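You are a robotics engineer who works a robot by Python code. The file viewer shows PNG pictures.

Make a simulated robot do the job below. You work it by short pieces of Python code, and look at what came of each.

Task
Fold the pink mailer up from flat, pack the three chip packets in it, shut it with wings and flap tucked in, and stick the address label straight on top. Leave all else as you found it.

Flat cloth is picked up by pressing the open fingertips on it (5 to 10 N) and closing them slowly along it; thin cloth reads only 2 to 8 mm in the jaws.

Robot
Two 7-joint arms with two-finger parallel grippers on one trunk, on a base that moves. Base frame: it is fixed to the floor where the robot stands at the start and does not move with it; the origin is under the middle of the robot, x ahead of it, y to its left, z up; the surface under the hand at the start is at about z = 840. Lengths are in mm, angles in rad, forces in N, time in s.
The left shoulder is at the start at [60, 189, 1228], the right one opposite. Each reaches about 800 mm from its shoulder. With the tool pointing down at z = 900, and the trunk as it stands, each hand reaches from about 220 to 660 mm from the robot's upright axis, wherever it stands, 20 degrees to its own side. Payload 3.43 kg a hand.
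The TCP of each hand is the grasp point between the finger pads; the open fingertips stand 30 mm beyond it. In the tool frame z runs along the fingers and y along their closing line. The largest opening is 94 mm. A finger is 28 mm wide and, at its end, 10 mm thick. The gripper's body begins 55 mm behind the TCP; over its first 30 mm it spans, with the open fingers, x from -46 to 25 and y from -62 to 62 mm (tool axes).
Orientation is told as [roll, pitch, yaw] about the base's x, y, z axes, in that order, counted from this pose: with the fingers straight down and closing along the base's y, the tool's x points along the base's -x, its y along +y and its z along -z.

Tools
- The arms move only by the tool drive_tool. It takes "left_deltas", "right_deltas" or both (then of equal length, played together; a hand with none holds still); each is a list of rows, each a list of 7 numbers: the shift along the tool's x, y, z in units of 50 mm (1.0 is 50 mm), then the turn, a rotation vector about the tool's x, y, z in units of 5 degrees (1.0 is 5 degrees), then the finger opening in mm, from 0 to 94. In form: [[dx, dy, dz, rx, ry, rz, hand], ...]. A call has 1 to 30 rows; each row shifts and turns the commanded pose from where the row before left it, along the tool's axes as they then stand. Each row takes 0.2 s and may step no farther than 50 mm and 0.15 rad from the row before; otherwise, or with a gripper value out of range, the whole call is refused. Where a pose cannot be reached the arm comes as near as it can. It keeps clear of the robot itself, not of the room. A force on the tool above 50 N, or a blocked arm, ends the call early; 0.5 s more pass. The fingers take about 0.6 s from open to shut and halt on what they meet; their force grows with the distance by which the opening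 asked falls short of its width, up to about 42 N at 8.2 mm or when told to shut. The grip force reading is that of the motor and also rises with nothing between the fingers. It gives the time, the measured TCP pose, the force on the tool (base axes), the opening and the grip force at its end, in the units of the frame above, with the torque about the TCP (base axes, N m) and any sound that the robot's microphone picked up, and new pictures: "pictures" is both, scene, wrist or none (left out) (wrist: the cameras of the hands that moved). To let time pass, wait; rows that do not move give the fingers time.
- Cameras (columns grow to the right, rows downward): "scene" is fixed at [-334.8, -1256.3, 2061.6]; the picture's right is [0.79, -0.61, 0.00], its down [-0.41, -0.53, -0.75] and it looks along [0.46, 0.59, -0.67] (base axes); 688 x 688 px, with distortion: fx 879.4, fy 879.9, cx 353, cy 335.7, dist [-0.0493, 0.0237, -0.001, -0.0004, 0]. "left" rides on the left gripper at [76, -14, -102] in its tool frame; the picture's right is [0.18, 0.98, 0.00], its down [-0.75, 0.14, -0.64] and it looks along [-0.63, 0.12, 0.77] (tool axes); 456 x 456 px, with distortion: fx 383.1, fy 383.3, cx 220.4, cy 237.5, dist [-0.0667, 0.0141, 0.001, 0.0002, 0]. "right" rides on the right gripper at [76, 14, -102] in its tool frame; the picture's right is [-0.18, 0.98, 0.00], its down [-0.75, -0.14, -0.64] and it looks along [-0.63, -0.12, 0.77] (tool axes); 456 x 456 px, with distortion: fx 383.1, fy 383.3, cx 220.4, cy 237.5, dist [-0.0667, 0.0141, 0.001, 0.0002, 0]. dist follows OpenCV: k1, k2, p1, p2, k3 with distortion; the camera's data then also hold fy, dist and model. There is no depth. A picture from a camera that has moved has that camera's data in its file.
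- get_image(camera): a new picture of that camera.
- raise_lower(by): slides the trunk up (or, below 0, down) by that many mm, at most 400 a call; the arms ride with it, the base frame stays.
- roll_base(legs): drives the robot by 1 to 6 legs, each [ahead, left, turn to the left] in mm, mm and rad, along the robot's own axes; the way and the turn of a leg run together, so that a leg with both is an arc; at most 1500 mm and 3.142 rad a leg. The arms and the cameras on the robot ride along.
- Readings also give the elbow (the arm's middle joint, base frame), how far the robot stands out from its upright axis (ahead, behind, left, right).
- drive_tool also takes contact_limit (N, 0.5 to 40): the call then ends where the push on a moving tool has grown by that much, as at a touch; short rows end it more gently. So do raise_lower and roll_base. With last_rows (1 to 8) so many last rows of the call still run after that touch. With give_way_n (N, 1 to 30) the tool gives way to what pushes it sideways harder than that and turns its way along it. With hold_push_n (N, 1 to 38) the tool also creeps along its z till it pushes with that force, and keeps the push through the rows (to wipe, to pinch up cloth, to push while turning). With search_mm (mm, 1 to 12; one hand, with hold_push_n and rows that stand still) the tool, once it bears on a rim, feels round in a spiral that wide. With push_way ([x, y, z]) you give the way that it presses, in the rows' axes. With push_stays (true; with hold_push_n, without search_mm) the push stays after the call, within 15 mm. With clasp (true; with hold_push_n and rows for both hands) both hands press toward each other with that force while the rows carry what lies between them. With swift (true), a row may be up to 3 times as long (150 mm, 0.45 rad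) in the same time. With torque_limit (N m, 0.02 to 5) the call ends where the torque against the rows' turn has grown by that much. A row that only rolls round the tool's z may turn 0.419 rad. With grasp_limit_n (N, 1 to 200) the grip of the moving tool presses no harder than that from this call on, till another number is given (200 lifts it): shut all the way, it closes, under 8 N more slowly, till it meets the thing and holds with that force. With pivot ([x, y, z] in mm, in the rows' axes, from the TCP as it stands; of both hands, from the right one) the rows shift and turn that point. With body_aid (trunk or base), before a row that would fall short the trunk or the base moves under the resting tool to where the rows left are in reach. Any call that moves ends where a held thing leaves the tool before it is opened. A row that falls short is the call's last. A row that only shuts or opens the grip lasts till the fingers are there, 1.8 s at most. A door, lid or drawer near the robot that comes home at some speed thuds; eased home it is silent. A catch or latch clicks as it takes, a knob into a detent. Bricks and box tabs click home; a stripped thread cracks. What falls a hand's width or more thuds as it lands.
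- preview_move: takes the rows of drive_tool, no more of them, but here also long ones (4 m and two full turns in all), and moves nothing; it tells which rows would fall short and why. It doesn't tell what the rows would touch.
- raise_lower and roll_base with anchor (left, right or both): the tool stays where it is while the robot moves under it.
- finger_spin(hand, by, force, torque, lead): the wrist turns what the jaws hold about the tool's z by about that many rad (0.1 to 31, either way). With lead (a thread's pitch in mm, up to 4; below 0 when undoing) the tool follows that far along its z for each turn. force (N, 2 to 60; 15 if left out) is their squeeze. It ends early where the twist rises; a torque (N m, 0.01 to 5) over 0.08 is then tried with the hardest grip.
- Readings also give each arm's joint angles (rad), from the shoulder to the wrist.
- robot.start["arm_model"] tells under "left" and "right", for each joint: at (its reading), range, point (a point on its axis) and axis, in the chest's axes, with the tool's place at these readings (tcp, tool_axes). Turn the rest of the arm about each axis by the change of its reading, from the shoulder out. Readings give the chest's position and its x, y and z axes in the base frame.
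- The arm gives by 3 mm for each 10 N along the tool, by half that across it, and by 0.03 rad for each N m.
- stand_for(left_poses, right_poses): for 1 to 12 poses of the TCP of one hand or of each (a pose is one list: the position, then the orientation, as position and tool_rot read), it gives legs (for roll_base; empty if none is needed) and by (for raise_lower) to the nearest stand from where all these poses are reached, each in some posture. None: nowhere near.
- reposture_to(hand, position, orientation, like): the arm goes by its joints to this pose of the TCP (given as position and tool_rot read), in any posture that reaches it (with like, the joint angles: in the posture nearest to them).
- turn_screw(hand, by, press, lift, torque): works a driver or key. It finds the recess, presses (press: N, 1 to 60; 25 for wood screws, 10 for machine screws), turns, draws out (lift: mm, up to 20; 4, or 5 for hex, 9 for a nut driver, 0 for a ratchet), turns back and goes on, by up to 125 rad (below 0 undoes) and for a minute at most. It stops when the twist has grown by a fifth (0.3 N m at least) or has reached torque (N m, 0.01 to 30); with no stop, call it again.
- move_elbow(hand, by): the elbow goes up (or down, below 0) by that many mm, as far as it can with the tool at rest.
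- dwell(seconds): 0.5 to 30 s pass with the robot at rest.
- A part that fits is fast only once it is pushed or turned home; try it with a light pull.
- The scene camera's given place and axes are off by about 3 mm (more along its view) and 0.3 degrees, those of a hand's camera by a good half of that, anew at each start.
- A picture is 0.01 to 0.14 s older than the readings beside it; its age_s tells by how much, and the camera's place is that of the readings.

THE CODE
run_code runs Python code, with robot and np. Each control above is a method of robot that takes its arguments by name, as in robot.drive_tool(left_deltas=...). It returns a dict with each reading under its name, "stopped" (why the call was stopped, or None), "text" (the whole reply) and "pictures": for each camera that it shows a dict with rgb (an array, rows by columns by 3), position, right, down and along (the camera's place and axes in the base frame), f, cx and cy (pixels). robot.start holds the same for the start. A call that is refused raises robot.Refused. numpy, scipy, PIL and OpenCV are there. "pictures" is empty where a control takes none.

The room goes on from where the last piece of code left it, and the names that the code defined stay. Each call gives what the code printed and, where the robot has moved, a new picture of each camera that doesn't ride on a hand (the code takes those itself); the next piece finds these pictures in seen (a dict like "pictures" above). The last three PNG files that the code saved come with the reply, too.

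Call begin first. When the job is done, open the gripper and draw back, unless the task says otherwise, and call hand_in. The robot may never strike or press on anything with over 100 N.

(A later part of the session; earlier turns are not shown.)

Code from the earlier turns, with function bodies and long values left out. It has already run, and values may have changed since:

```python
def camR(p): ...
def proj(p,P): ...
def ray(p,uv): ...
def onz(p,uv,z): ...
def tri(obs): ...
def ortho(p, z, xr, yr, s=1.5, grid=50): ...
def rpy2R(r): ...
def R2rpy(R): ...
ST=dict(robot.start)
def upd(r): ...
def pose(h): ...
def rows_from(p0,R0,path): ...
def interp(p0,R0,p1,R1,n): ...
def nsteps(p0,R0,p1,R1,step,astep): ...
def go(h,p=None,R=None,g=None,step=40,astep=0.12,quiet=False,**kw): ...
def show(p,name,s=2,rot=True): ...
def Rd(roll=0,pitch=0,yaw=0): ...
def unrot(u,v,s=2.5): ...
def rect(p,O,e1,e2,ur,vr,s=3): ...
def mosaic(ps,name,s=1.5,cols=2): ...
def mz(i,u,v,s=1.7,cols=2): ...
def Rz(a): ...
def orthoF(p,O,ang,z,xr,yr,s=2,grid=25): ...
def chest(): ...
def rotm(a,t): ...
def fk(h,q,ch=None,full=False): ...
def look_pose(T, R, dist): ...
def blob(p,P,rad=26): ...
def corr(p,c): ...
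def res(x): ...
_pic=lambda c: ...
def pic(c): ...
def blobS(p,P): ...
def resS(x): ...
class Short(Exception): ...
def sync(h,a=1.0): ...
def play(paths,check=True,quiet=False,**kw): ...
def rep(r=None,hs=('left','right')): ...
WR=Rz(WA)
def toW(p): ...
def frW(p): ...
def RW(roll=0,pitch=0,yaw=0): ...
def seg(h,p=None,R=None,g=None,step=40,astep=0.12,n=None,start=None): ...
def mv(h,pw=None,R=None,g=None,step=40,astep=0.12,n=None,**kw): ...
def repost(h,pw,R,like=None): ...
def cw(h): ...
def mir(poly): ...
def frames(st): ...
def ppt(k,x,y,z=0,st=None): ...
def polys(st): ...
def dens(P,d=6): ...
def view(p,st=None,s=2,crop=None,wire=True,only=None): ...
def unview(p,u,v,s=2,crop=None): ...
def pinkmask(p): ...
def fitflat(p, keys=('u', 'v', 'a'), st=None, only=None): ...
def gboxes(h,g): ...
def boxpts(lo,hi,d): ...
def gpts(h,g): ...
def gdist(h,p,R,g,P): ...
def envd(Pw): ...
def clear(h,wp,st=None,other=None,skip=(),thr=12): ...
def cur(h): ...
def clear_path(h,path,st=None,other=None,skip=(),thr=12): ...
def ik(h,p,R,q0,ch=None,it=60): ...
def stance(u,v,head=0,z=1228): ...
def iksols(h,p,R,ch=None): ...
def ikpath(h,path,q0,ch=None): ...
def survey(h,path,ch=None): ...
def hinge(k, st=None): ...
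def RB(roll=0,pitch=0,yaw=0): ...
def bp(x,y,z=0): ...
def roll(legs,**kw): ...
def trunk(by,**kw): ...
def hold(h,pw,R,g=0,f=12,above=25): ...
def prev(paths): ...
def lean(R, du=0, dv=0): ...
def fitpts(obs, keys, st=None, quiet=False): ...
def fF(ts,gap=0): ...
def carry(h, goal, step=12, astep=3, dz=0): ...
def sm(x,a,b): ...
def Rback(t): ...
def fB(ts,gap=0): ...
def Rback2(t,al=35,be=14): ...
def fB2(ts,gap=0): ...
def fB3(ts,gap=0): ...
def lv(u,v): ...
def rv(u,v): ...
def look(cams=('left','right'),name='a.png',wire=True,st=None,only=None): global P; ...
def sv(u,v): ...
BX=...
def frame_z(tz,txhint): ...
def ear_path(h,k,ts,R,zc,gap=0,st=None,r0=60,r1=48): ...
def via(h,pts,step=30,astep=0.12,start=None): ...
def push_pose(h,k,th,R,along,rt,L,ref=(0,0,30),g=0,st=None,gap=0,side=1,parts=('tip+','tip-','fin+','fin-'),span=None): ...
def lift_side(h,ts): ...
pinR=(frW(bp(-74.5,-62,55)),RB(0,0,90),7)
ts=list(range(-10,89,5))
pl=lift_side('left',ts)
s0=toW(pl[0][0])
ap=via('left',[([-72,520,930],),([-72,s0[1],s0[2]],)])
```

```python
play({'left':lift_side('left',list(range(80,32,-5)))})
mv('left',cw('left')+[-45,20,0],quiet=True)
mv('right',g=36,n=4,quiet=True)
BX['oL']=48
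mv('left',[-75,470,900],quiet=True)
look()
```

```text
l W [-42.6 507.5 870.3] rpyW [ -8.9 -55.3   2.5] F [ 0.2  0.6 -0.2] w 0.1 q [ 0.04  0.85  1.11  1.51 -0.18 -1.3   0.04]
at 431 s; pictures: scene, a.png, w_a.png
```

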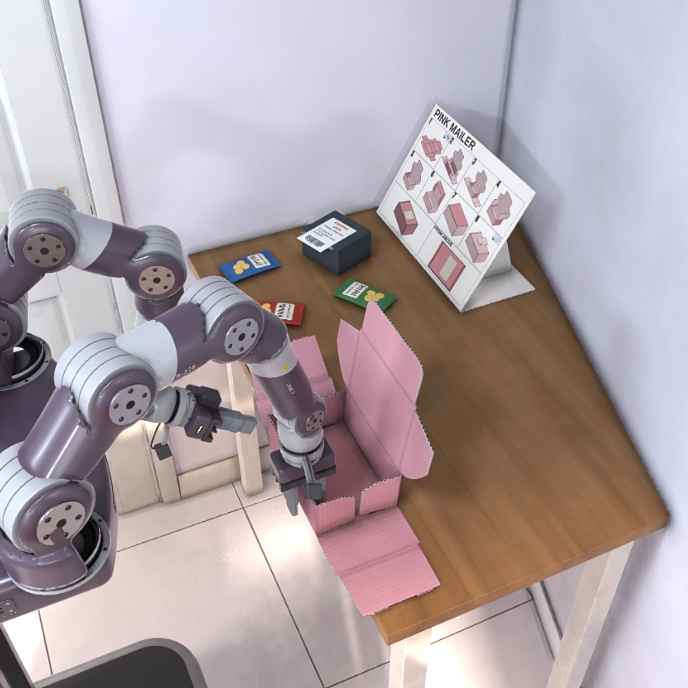

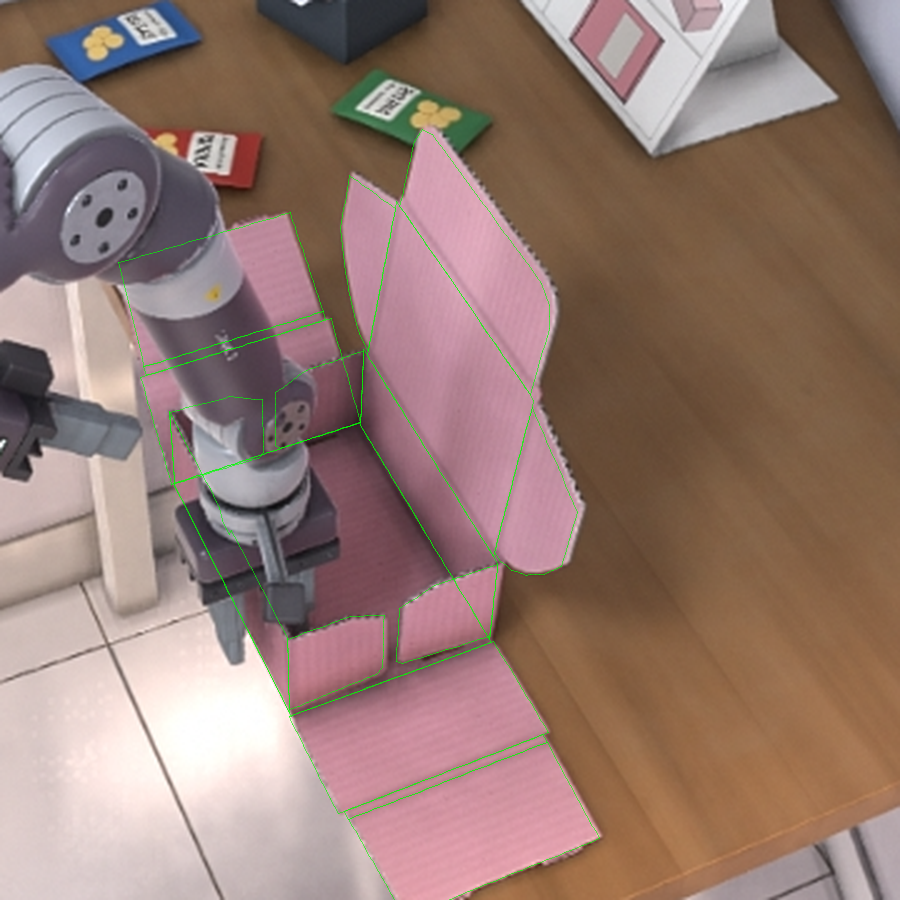

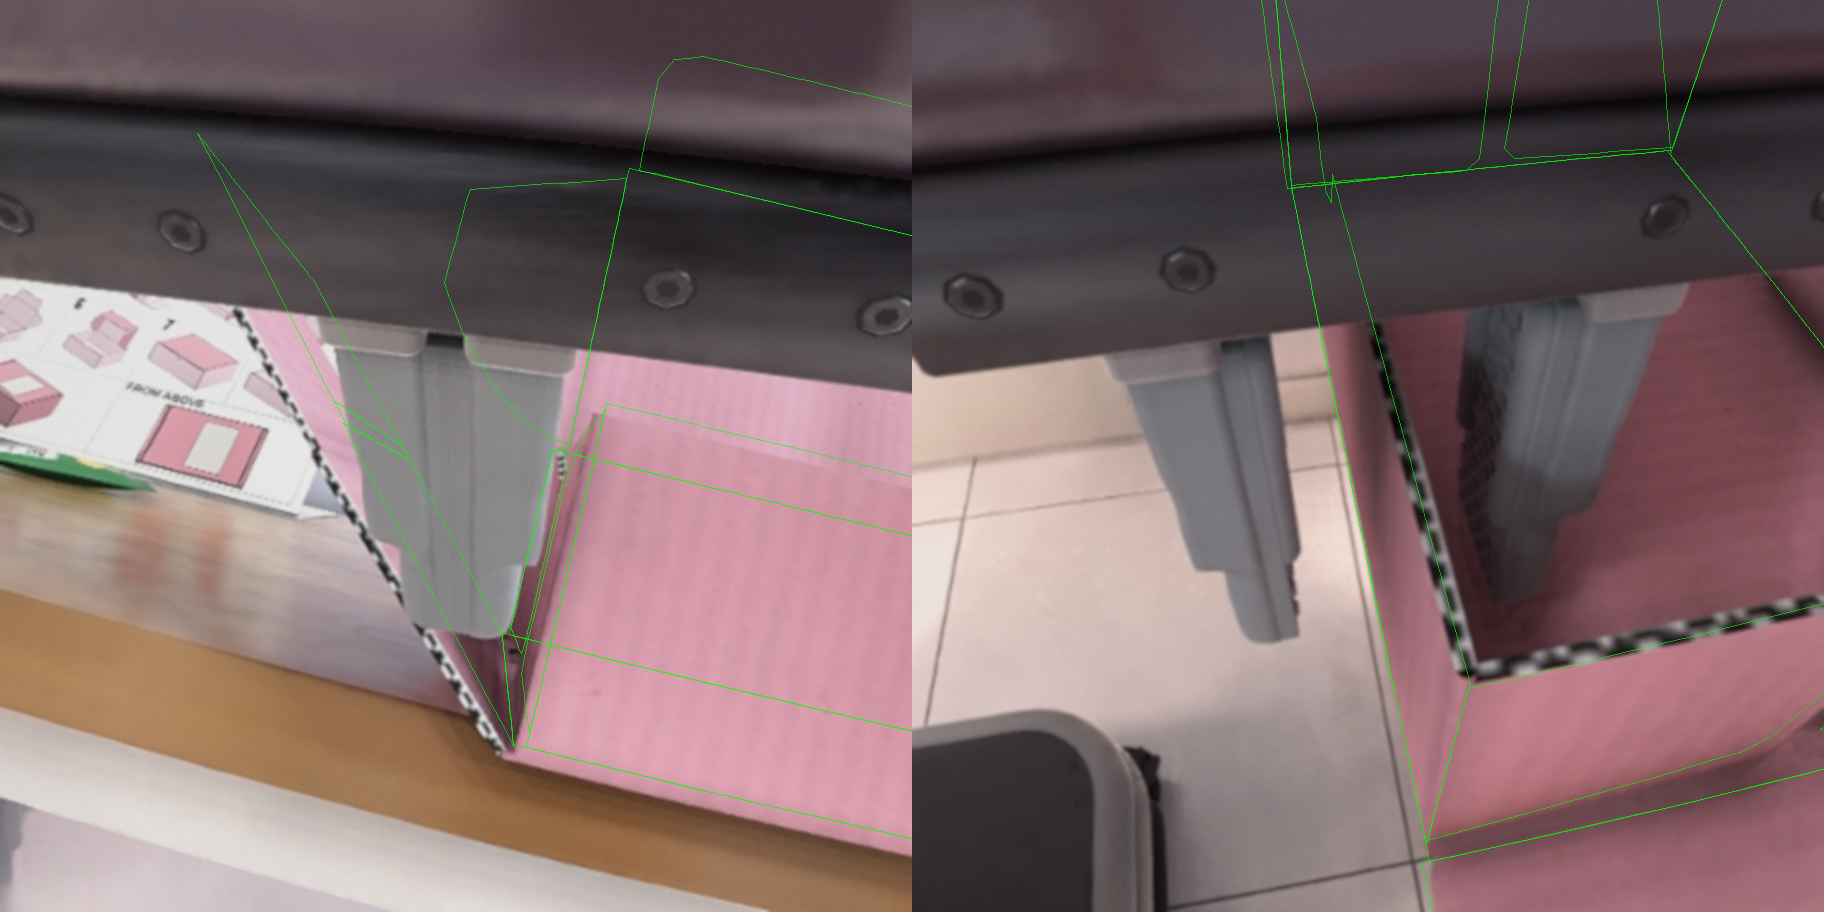

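```python
BX.update(oL=47,u=47,B=88)
mv('right',bp(-74.5,-62,55),RB(0,0,90),g=0,n=5,quiet=True)
Rt=lean(RB(0,0,90),2.5,0)
mv('right',bp(-74.5-55*np.sin(np.radians(2.5)),-62,55),Rt,n=4)
mv('right',g=36,n=4,quiet=True); mv('right',cw('right')+[0,0,85],quiet=True)
BX['F']=88.5
mv('right',bp(0,-62,140),RB(0,0,90),g=0,quiet=True)
hold('right',bp(0,-62,0),RB(0,0,90),f=20)
def side_state(s,to,ps,st=None):
    n='L' if s>0 else 'R'; st=dict(st or BX); st['o'+n]=to; st['s'+n]=ps/2; st['i'+n]=ps/2; return st
def roll_pose(h,to,ps,g=None,r=58,yout=None):
    s=1 if h=='left' else -1; n='L' if s>0 else 'R'; st=side_state(s,to,ps); R=RB(0,0,0); f='-' if s>0 else '+'
    g0=60; w=push_pose(h,'i'+n,ps/2,R,0,r,81,(0,-s*(g0/2+5),30),g=g0,st=st,parts=('tip'+f,'fin'+f),gap=1.0)
    loc=Rz(-BX['a'])@(toW(w[0])-bp(0,0,0)); ypad=s*loc[1]-g0/2   # pad of the inner finger
    if g is None: g=float(np.clip(yout-ypad,0,94))
    return (frW(bp(0,s*(ypad+g/2),loc[2])),R,g),st,ypad,loc[2]-30
for to,ps in[(42,0),(60,8),(75,16),(90,25),(91,50),(91,70),(91,90),(91,110),(91,130),(91,150),(91,170),(90,180)]:
    w,st,yp,zt=roll_pose('left',to,ps,g=60 if ps<85 else None,yout=117)
    print(to,ps,'pad y %.1f tip z %.1f g %.1f'%(yp,zt,w[2]),clear('left',w,st,cur('right'),thr=8))
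```

```text
r W [-29.3 270.  897.8] rpyW [-2.4  0.  90.1] F [ 0.5  0.  -0.5] w 6.9 q [-0.32  0.79  0.56  1.5  -0.05  0.25 -1.19]
r W [ 47.1 272.3 872.3] rpyW [-0.1 -0.2 90.2] F [-3.3 -1.2 19.9] w 0.0 q [-0.26  1.07  0.4   1.13  0.    0.54 -1.3 ]
42 0 pad y 253.8 tip z 67.5 g 60.0 {'iL': (3.2, 'fin-')}
60 8 pad y 198.7 tip z 124.3 g 60.0 {'iL': (3.0, 'tip-')}
75 16 pad y 146.0 tip z 143.8 g 60.0 {'iL': (2.5, 'tip-')}
90 25 pad y 98.0 tip z 143.9 g 60.0 {'iL': (2.5, 'tip-')}
91 50 pad y 71.7 tip z 128.7 g 60.0 {'iL': (3.1, 'tip-')}
91 70 pad y 58.8 tip z 110.0 g 60.0 {'iL': (2.8, 'tip-')}
91 90 pad y 53.4 tip z 88.1 g 63.6 {'iL': (2.6, 'tip-')}
91 110 pad y 55.0 tip z 68.8 g 62.0 {'oL': (5.8, 'tip+'), 'sL': (5.9, 'tip+'), 'iL': (2.8, 'tip-')}
91 130 pad y 62.6 tip z 50.9 g 54.4 {'oL': (5.4, 'tip+'), 'sL': (5.9, 'fin+'), 'iL': (3.1, 'tip-')}
91 150 pad y 75.6 tip z 36.2 g 41.4 {'oL': (5.1, 'tip+'), 'sL': (5.9, 'fin+'), 'iL': (2.5, 'tip-')}
91 170 pad y 93.2 tip z 26.3 g 23.8 {'oL': (5.0, 'tip+'), 'sL': (5.9, 'fin+'), 'iL': (2.7, 'tip-')}
90 180 pad y 103.5 tip z 24.0 g 13.5 {'eBL': (4.8, 'tip-'), 'eFL': (4.8, 'tip-'), 'oL': (4.5, 'fin+'), 'sL': (2.5, 'fin-'), 'iL': (2.5, 'tip-')}
at 442 s; pictures: scene
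```

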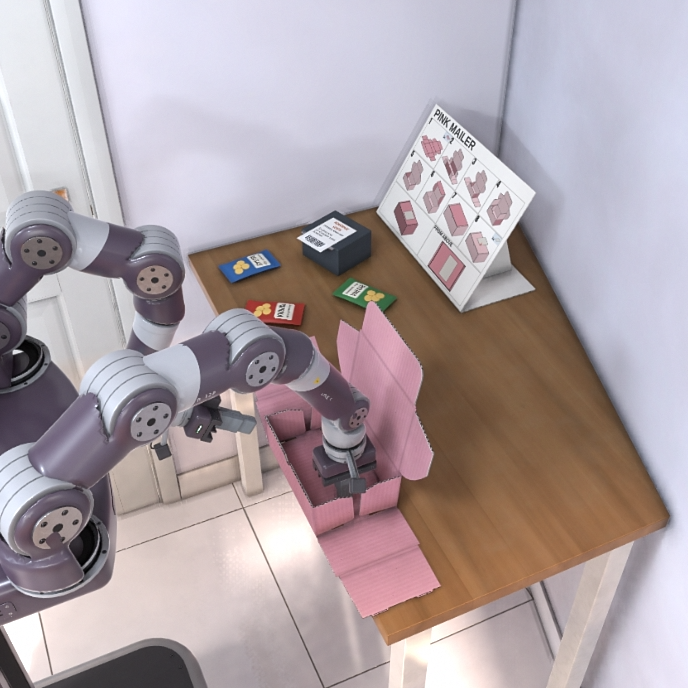

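```python
ap=via('left',[([-80,480,930],),([-70,640,1010],)]); print(clear_path('left',ap)); play({'left':ap},quiet=True)
repost('left',[30,660,1030],RB(0,0,0),[0.3,0.7,0.3,1.6,0,0.5,-0.3])
ap=via('left',[(bp(0,295,180),RB(0,0,0),60),(bp(0,285,128),)],step=20); print(clear_path('left',ap)); play({'left':ap},quiet=True)
pts=[roll_pose('left',to,ps,g=60)[0] for to,ps in[(60,8),(68,12),(75,16),(82,20),(90,25)]]
pa=via('left',[(toW(w[0]),) for w in pts],step=7)
play({'left':pa+[pa[-1]]*3}); rep(None,('right',))
BX=side_state(1,90,25); look()
```

```text
{}
l W [  32.2  660.  1029.4] rpyW [-0.2 -0.2  0.3] F [-0.4  1.  -0.3] w 0.1 q [ 0.29  0.73  0.29  1.4   0.    0.71 -0.3 ]
{}
l W [  46.   460.7 1015.8] rpyW [ 0.2  0.3 -0.1] F [ 1.2  1.9 -0.2] w 60.0 q [-0.15  0.75  0.32  1.39 -0.01  0.69  0.13]
r W [ 46.8 272.5 872.8] rpyW [ 0.  -0.2 90.2] F [-3.6 -1.5 18.6] w 0.0 q [-0.26  1.1   0.4   1.1   0.    0.53 -1.3 ]
at 455 s; pictures: scene, a.png, w_a.png
```

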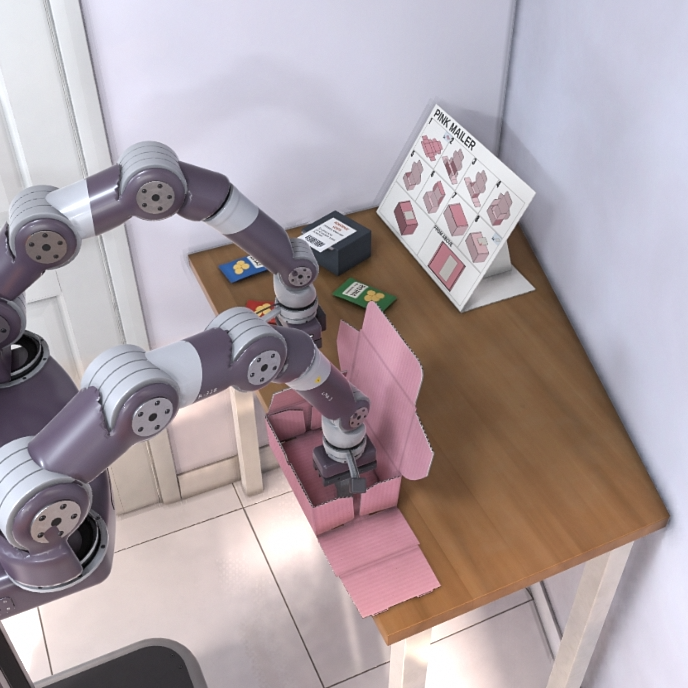

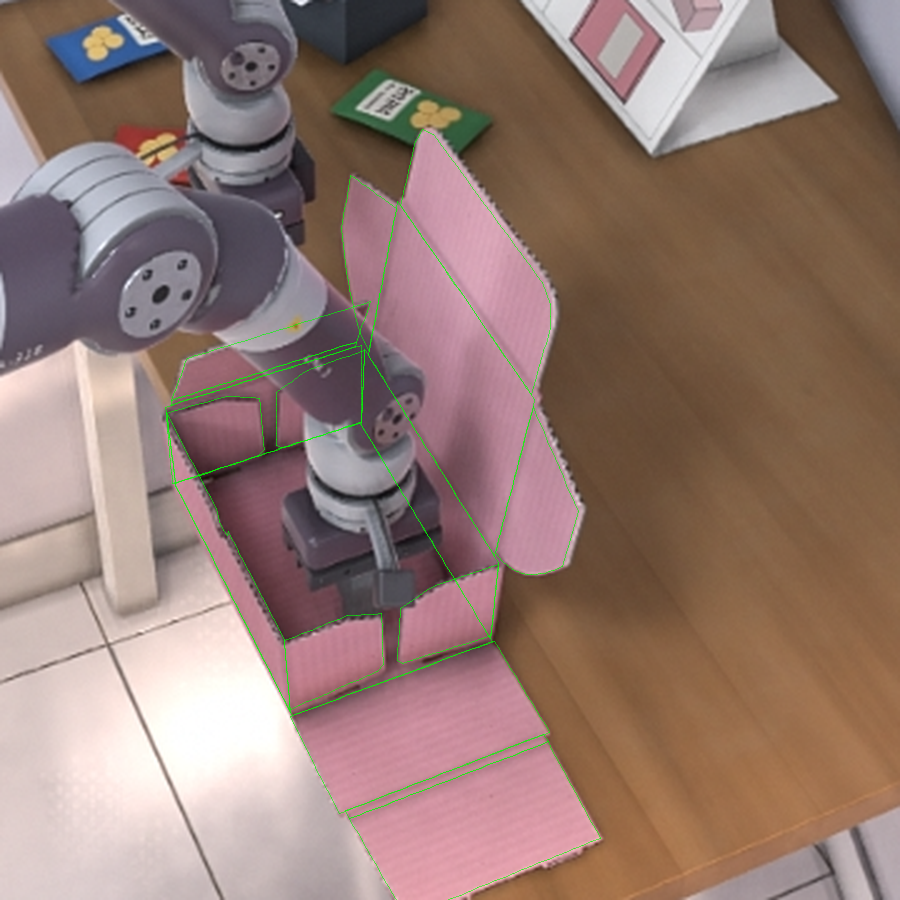

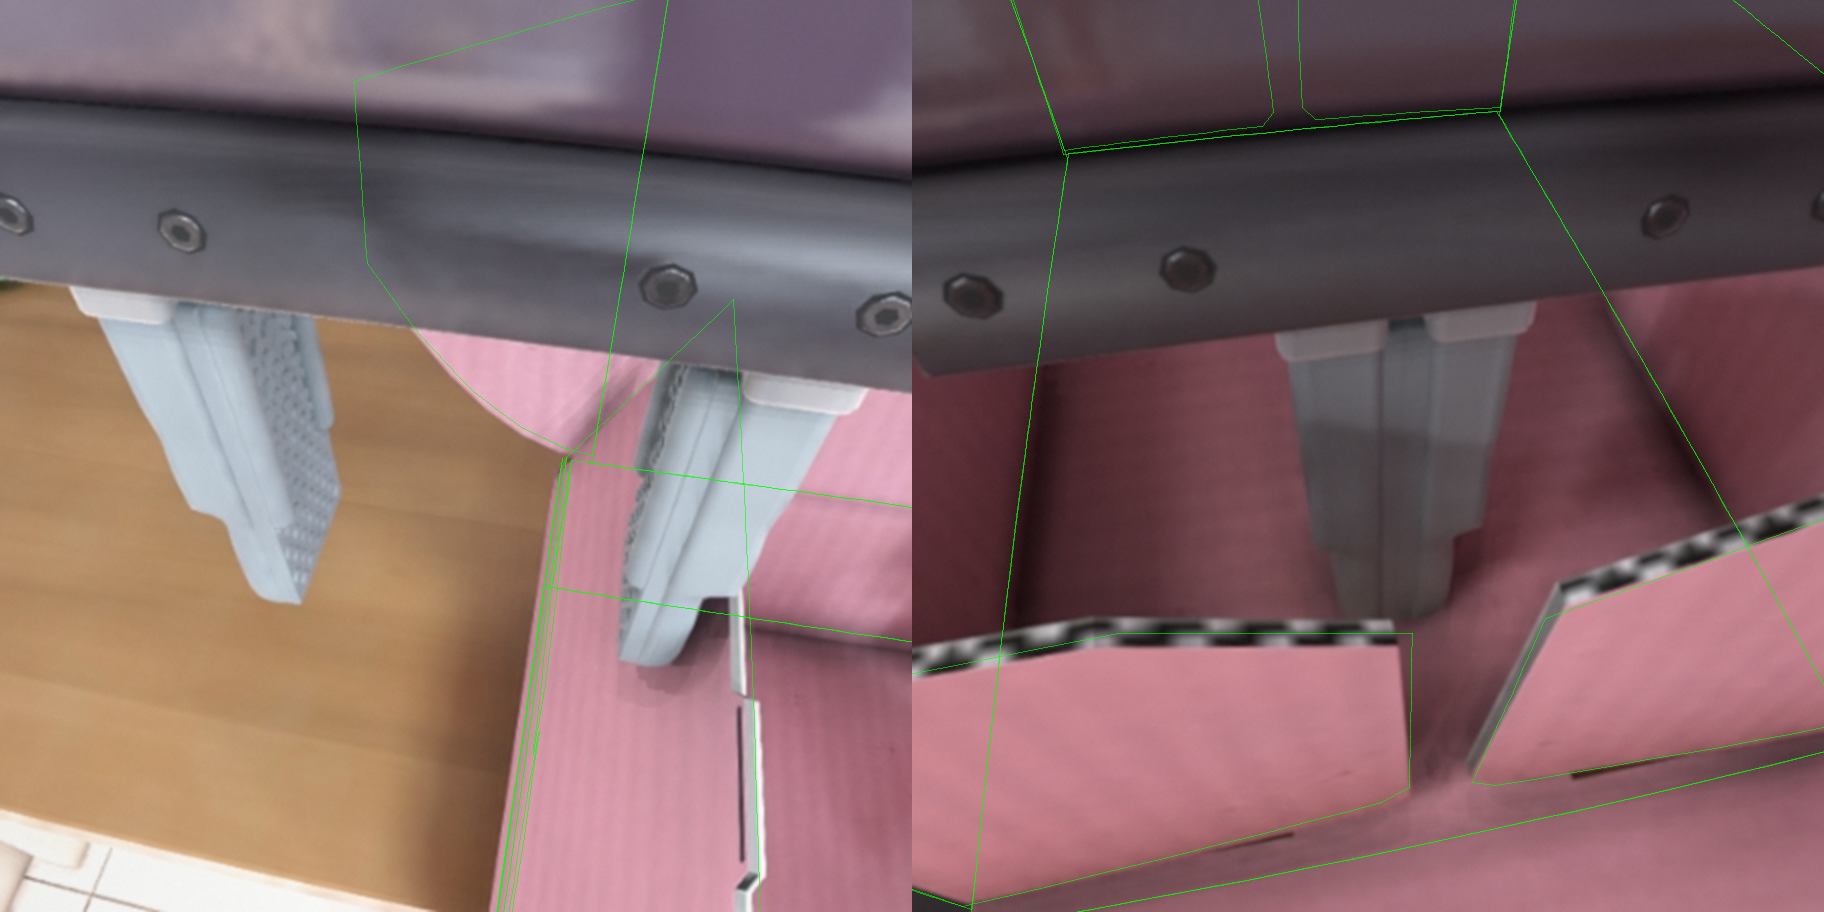

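```python
pa=[roll_pose('left',90.5,ps,g=68)[0] for ps in range(29,106,4)]
play({'left':pa+[pa[-1]]*3}); rep(None,('right',))
BX=side_state(1,90.5,105); look(cams=('left',))
```

```text
l W [ 43.7 422.8 946.9] rpyW [-0.1 -0.2  0. ] F [ 0.1 -0.6  1.2] w 68.0 q [-0.23  0.91  0.35  1.29  0.    0.58  0.21]
r W [ 46.9 272.5 872.8] rpyW [-0.1 -0.2 90.2] F [-4.   0.1 19.4] w 0.0 q [-0.26  1.1   0.4   1.1   0.    0.53 -1.3 ]
at 459 s; pictures: scene, a.png, w_a.png
```

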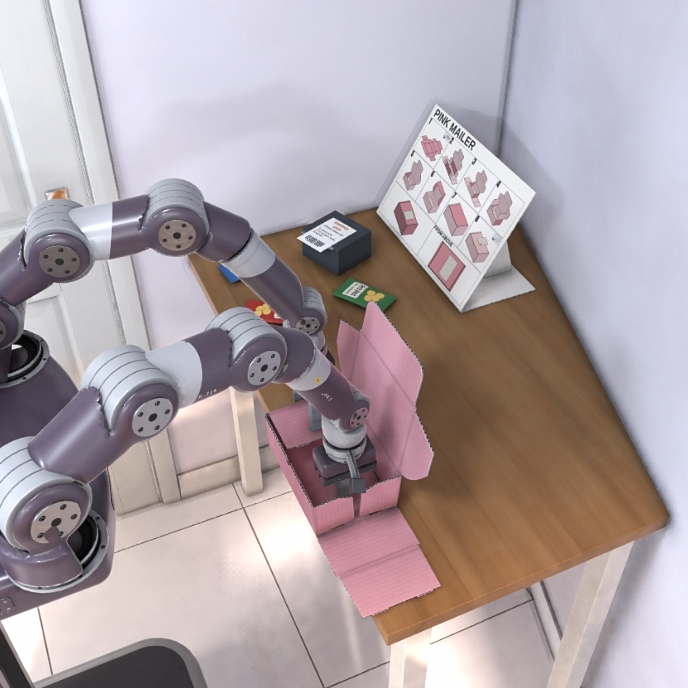

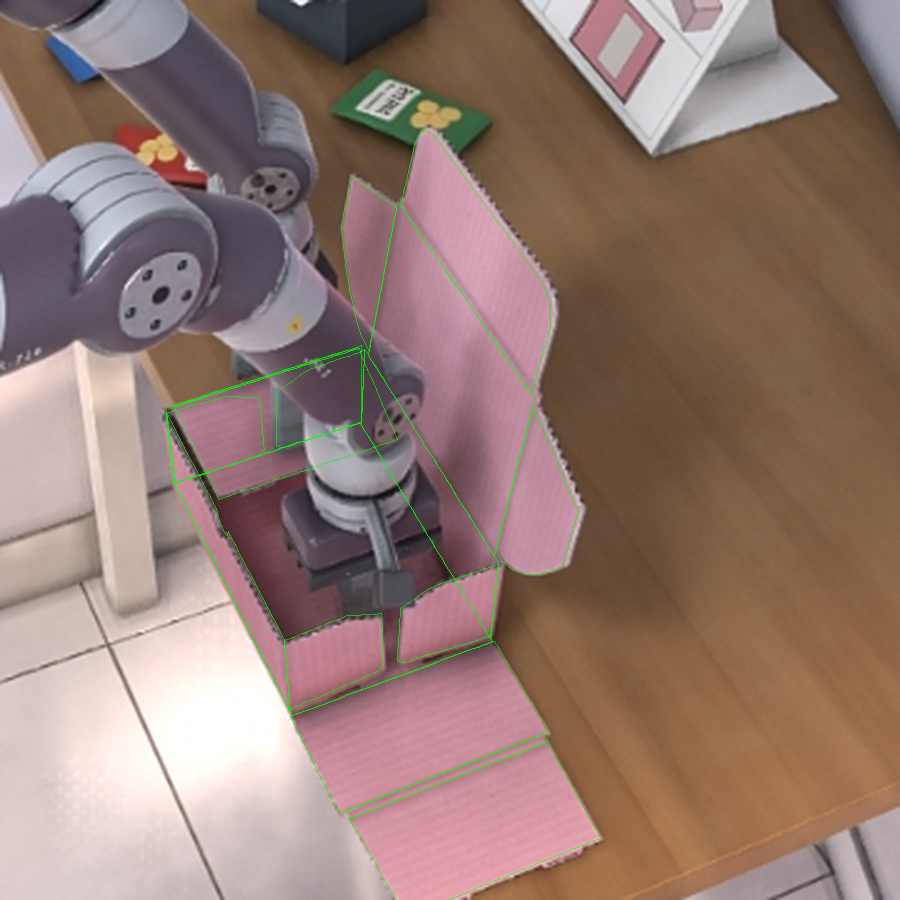

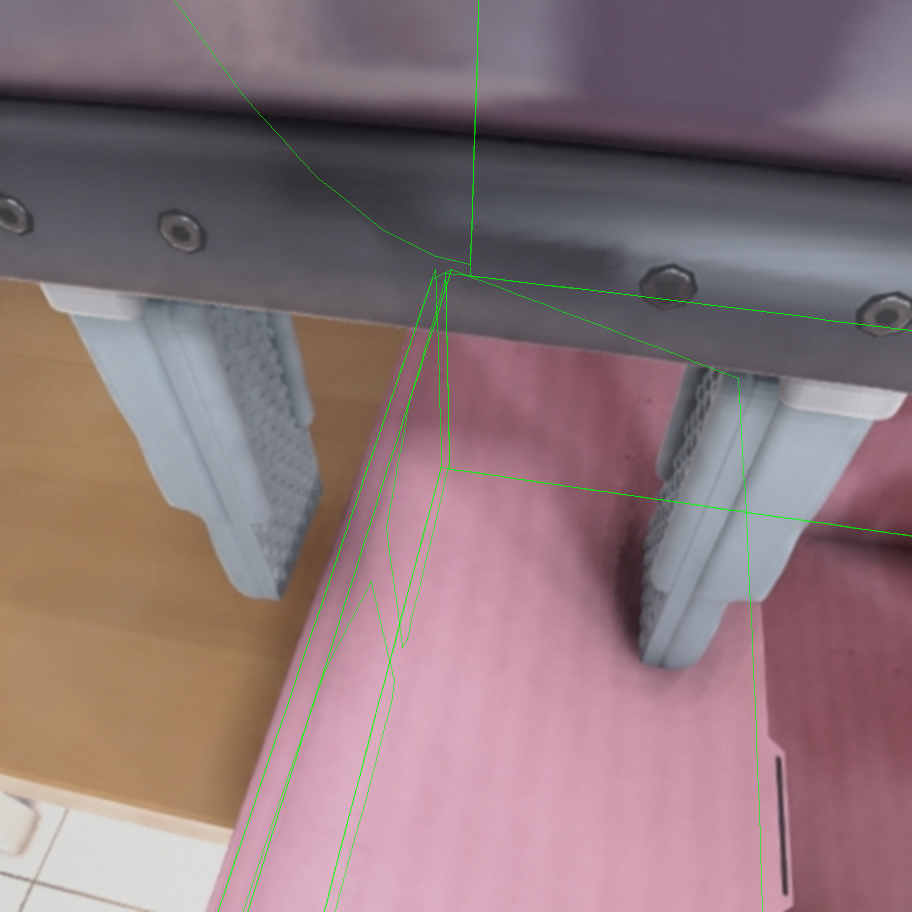

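```python
def squeeze_path(h,gs,yout=118,rows=2):
    s=1 if h=='left' else -1
    tab=np.array([(ps,)+roll_pose(h,90.5,ps,g=60)[2:] for ps in range(100,181,2)])
    out=[]
    for g in gs:
        yp=yout-g; ps=np.interp(yp,tab[:,1],tab[:,0]); zt=np.interp(ps,tab[:,0],tab[:,2])
        out.append((frW(bp(0,s*(yp+g/2),zt+30)),RB(0,0,0),float(g)))
    return out,ps
w,ps=squeeze_path('left',[62,58,54,50,46,42,38]); print(ps,[toW(a[0]).round(0) for a in w])
pa=via('left',[(toW(a[0]),a[1],a[2]) for a in w],step=4)
play({'left':pa+[pa[-1]]*3}); rep(None,('right',)); print(ST['left_grip_force'])
BX=side_state(1,90.5,ps); look(cams=('left',))
```

```text
155.043063596271 [array([ 47., 420., 941.]), array([ 47., 422., 930.]), array([ 47., 424., 923.]), array([ 47., 426., 917.]), array([ 47., 428., 913.]), array([ 47., 430., 909.]), array([ 47., 432., 906.])]
l W [ 46.3 430.2 906.5] rpyW [ 0.1 -0.1  0.2] F [ 0.2 -1.9  1.9] w 38.0 q [-0.21  1.02  0.36  1.23  0.    0.54  0.19]
r W [ 47.  272.4 872.8] rpyW [-0.1 -0.2 90.2] F [-3.3 -0.8 20.8] w 0.0 q [-0.26  1.11  0.4   1.1   0.    0.53 -1.3 ]
0.2
at 463 s; pictures: scene, a.png, w_a.png
```

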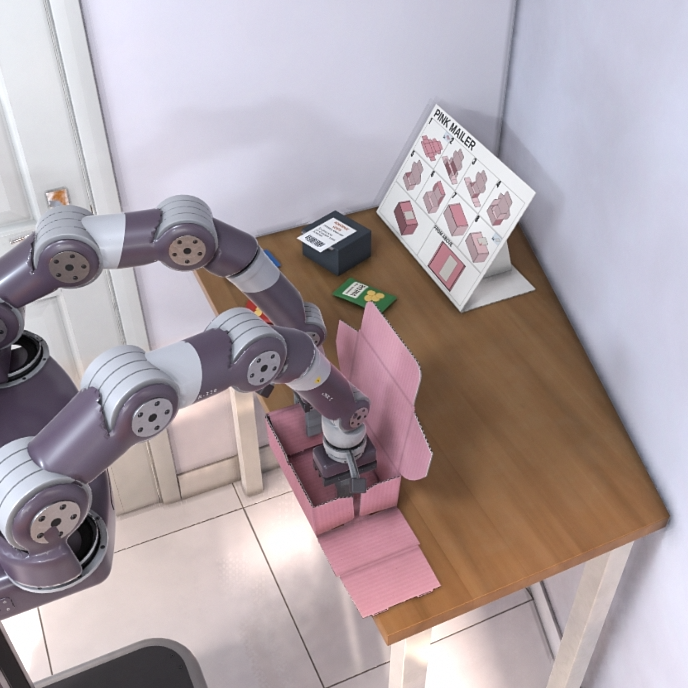

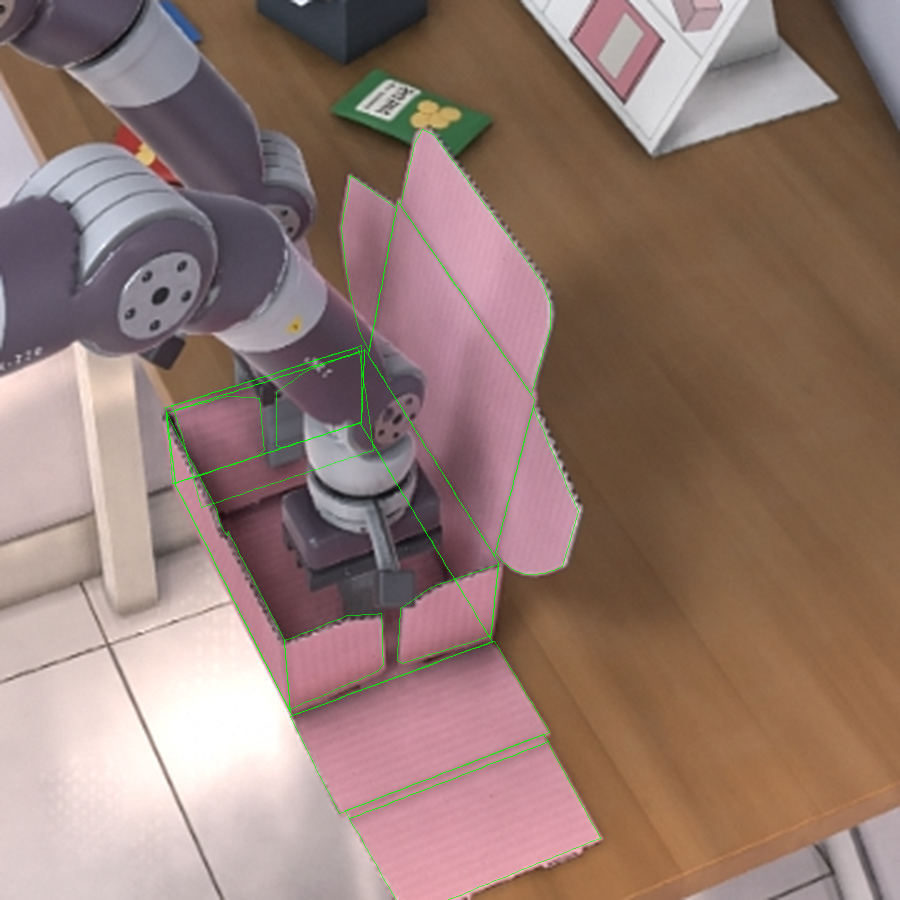

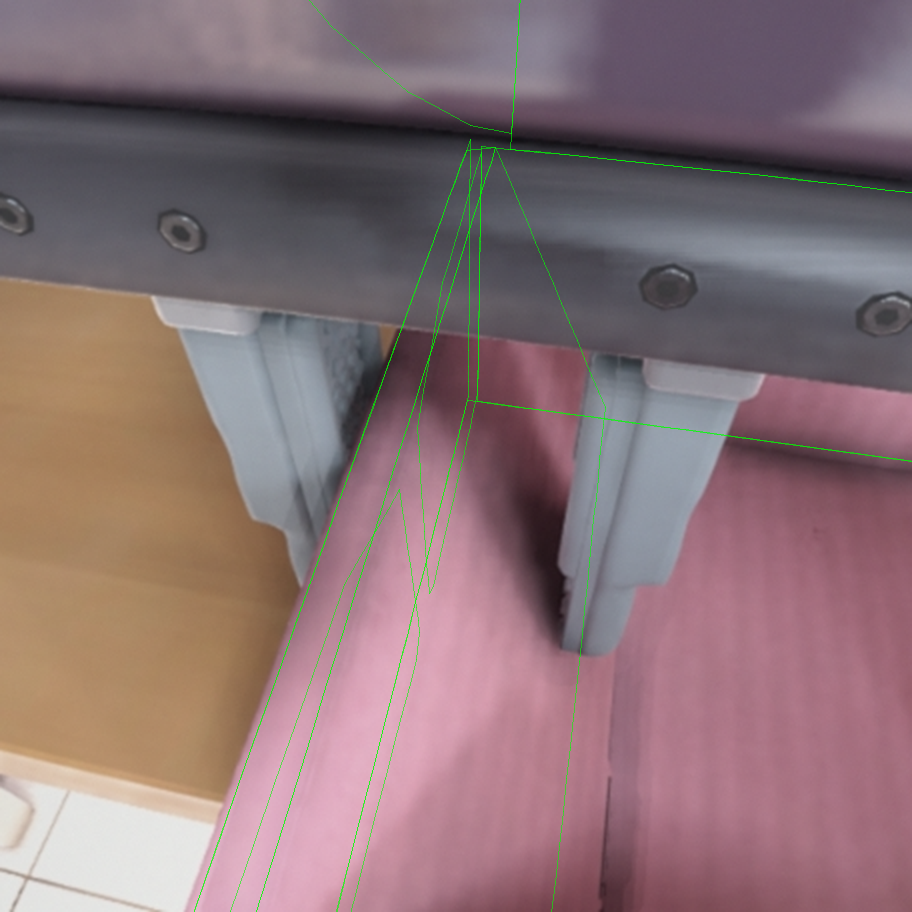

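```python
for gs in([34,30,26],[22,18],[14]):
    w,ps=squeeze_path('left',gs,yout=117)
    pa=via('left',[(toW(a[0]),a[1],a[2]) for a in w],step=2)
    r=play({'left':pa+[pa[-1]]*3}); print('gf',ST['left_grip_force'],ps)
BX=side_state(1,90,180); look(cams=('left',))
```

```text
l W [ 45.6 437.4 904.9] rpyW [-0.1 -0.1  0. ] F [-0.5 -1.2  8.7] w 26.9 q [-0.2   1.02  0.36  1.22  0.01  0.54  0.18]
gf 5.7 167.46588169222576
l W [ 47.  438.1 904.6] rpyW [-1.6 -0.2  0. ] F [-2.9 -7.5 16.4] w 22.3 q [-0.18  1.02  0.36  1.23  0.06  0.53  0.11]
gf 25.1 175.7281662379483
l W [ 46.9 439.1 905.1] rpyW [-2.  -0.2  0.1] F [-2.3 -8.7 18.2] w 19.9 q [-0.17  1.02  0.36  1.23  0.07  0.53  0.09]
gf 25.2 180.0
at 468 s; pictures: scene, a.png, w_a.png
```

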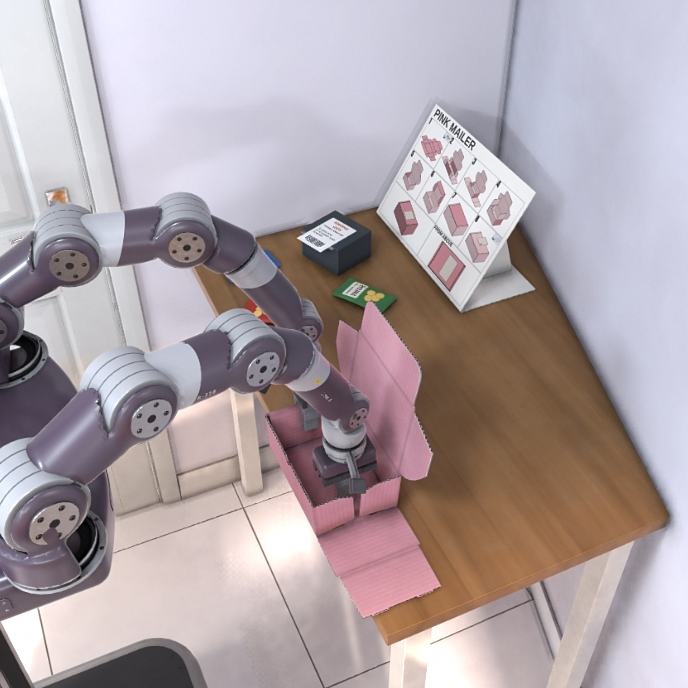

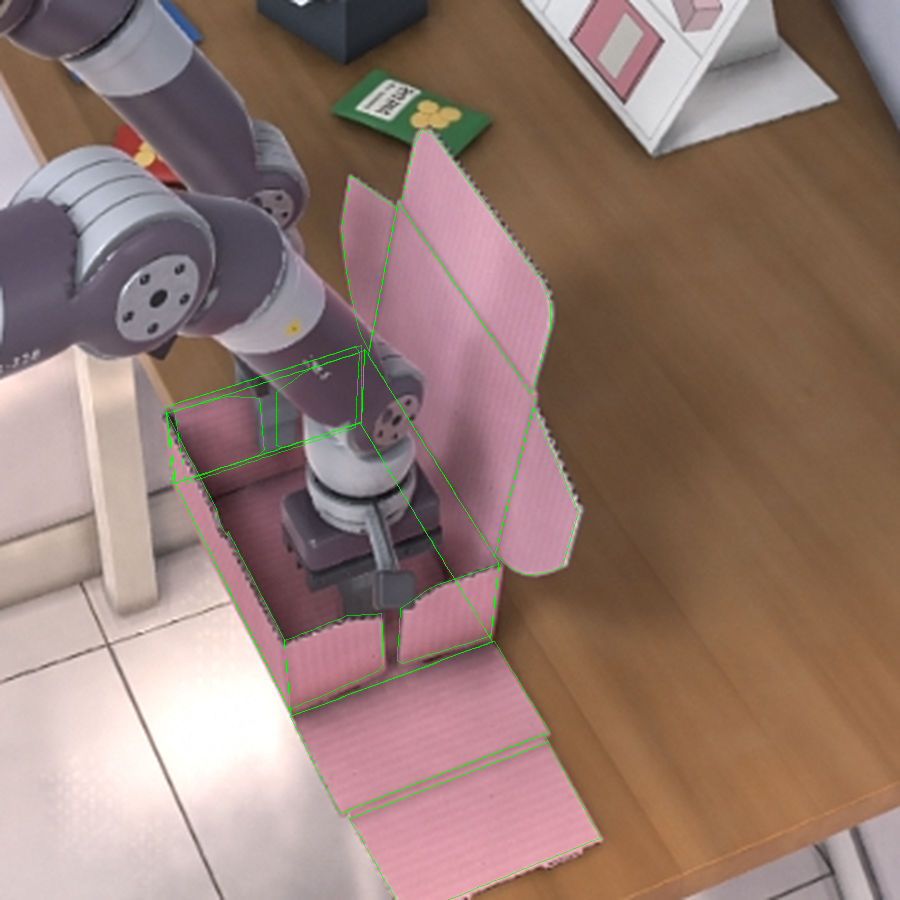

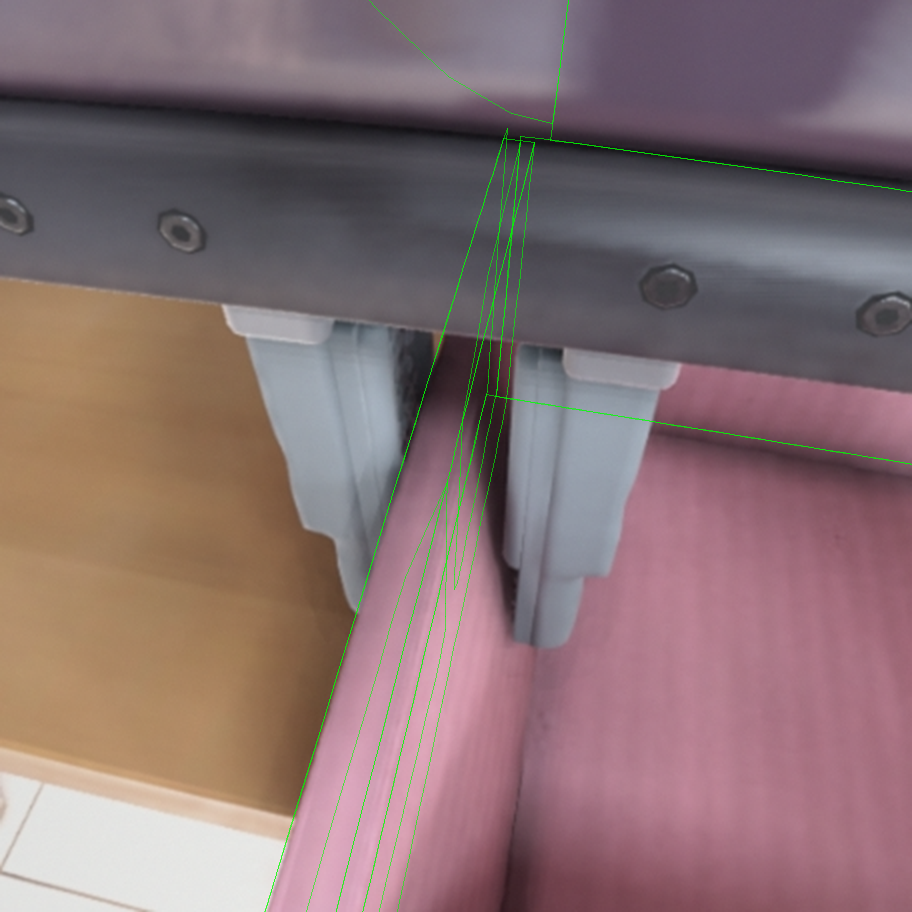

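```python
print(cw('left'))
for dz in(4,4,3,3):
    r=mv('left',cw('left')+[0,0,dz],n=3); print('gf',ST['left_grip_force'],cw('left'))
    if ST['left_force'][2]<-2: break
look(cams=('left',))
```

```text
[ 46.81 443.23 896.87]
l W [ 46.9 439.5 905.1] rpyW [-1.9 -0.3  0. ] F [-0.9 -7.7  6.2] w 19.8 q [-0.17  1.02  0.36  1.23  0.07  0.52  0.1 ]
gf 24.3 [ 46.81 443.23 900.87]
l W [ 46.8 440.8 906.2] rpyW [-1.4 -0.1  0.1] F [ 0.5 -6.5  1.2] w 17.3 q [-0.18  1.01  0.37  1.23  0.05  0.52  0.12]
gf 16.9 [ 46.81 443.23 904.87]
l W [ 45.8 442.7 906. ] rpyW [-1.  -0.1  0.2] F [ 0.7 -4.9 -1.4] w 16.3 q [-0.18  1.01  0.37  1.24  0.04  0.53  0.13]
gf 13.7 [ 46.81 443.23 907.87]
l W [ 46.1 442.6 908.6] rpyW [-0.5 -0.1  0.2] F [ 1.3 -4.9 -6.1] w 15.9 q [-0.18  1.    0.37  1.24  0.02  0.53  0.15]
gf 10.4 [ 46.81 443.23 910.87]
at 471 s; pictures: scene, a.png, w_a.png
```

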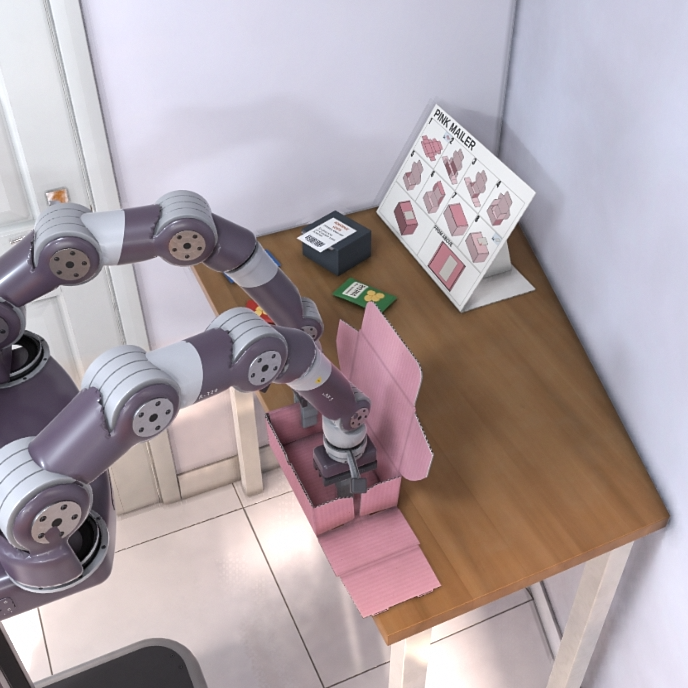

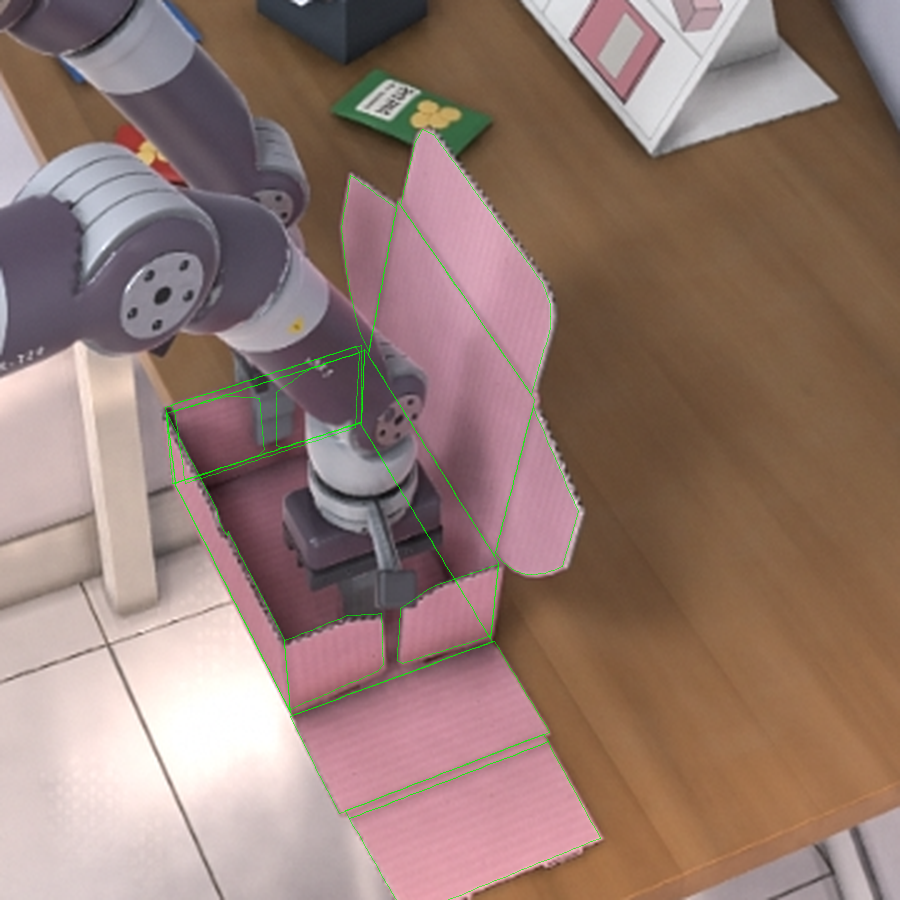

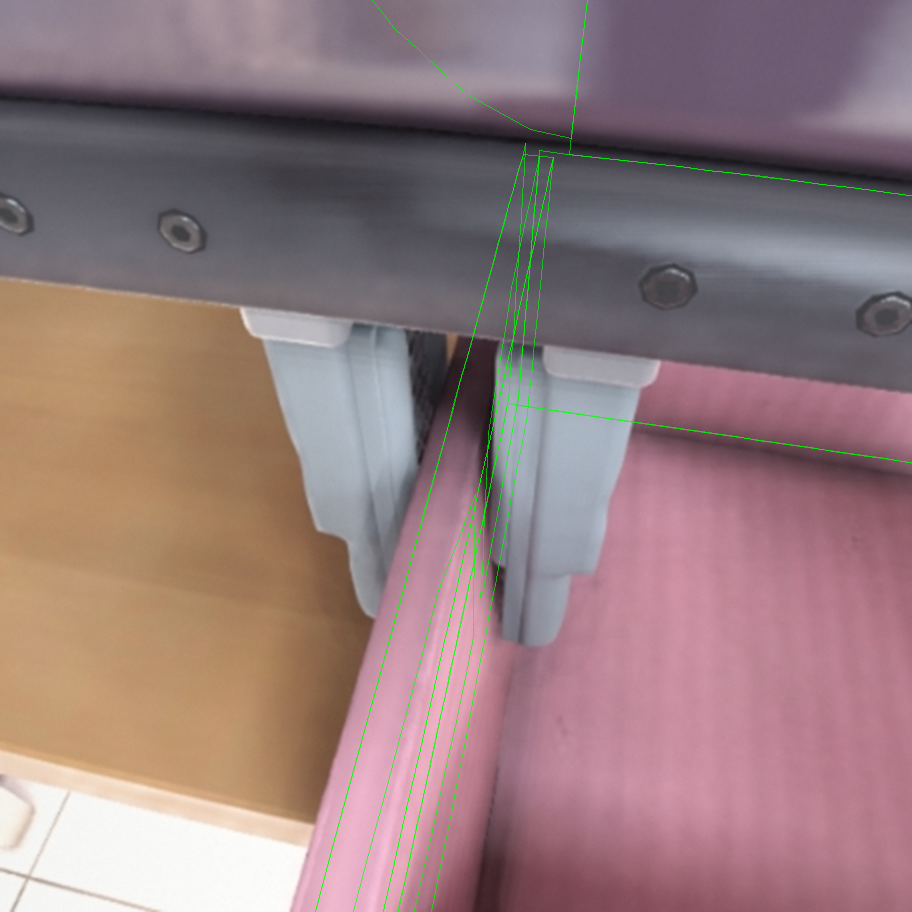

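```python
r=mv('left',cw('left')+[0,0,-1.5],g=9,n=5); print('gf',ST['left_grip_force'],cw('left'))
r=mv('left',g=0,n=5); print('gf',ST['left_grip_force'],cw('left'))
look(cams=('left',))
```

```text
l W [ 47.5 443.6 906.9] rpyW [-0.2  0.   0.3] F [-0.9 -1.  -4.9] w 13.7 q [-0.18  1.01  0.36  1.24  0.01  0.53  0.16]
gf 24.3 [ 46.81 443.23 909.37]
l W [ 47.9 444.1 907. ] rpyW [ 0.1 -0.1  0. ] F [ 0.1  0.  -5.1] w 12.6 q [-0.18  1.01  0.36  1.24 -0.01  0.54  0.17]
gf 41.7 [ 46.81 443.23 909.37]
at 474 s; pictures: scene, a.png, w_a.png
```

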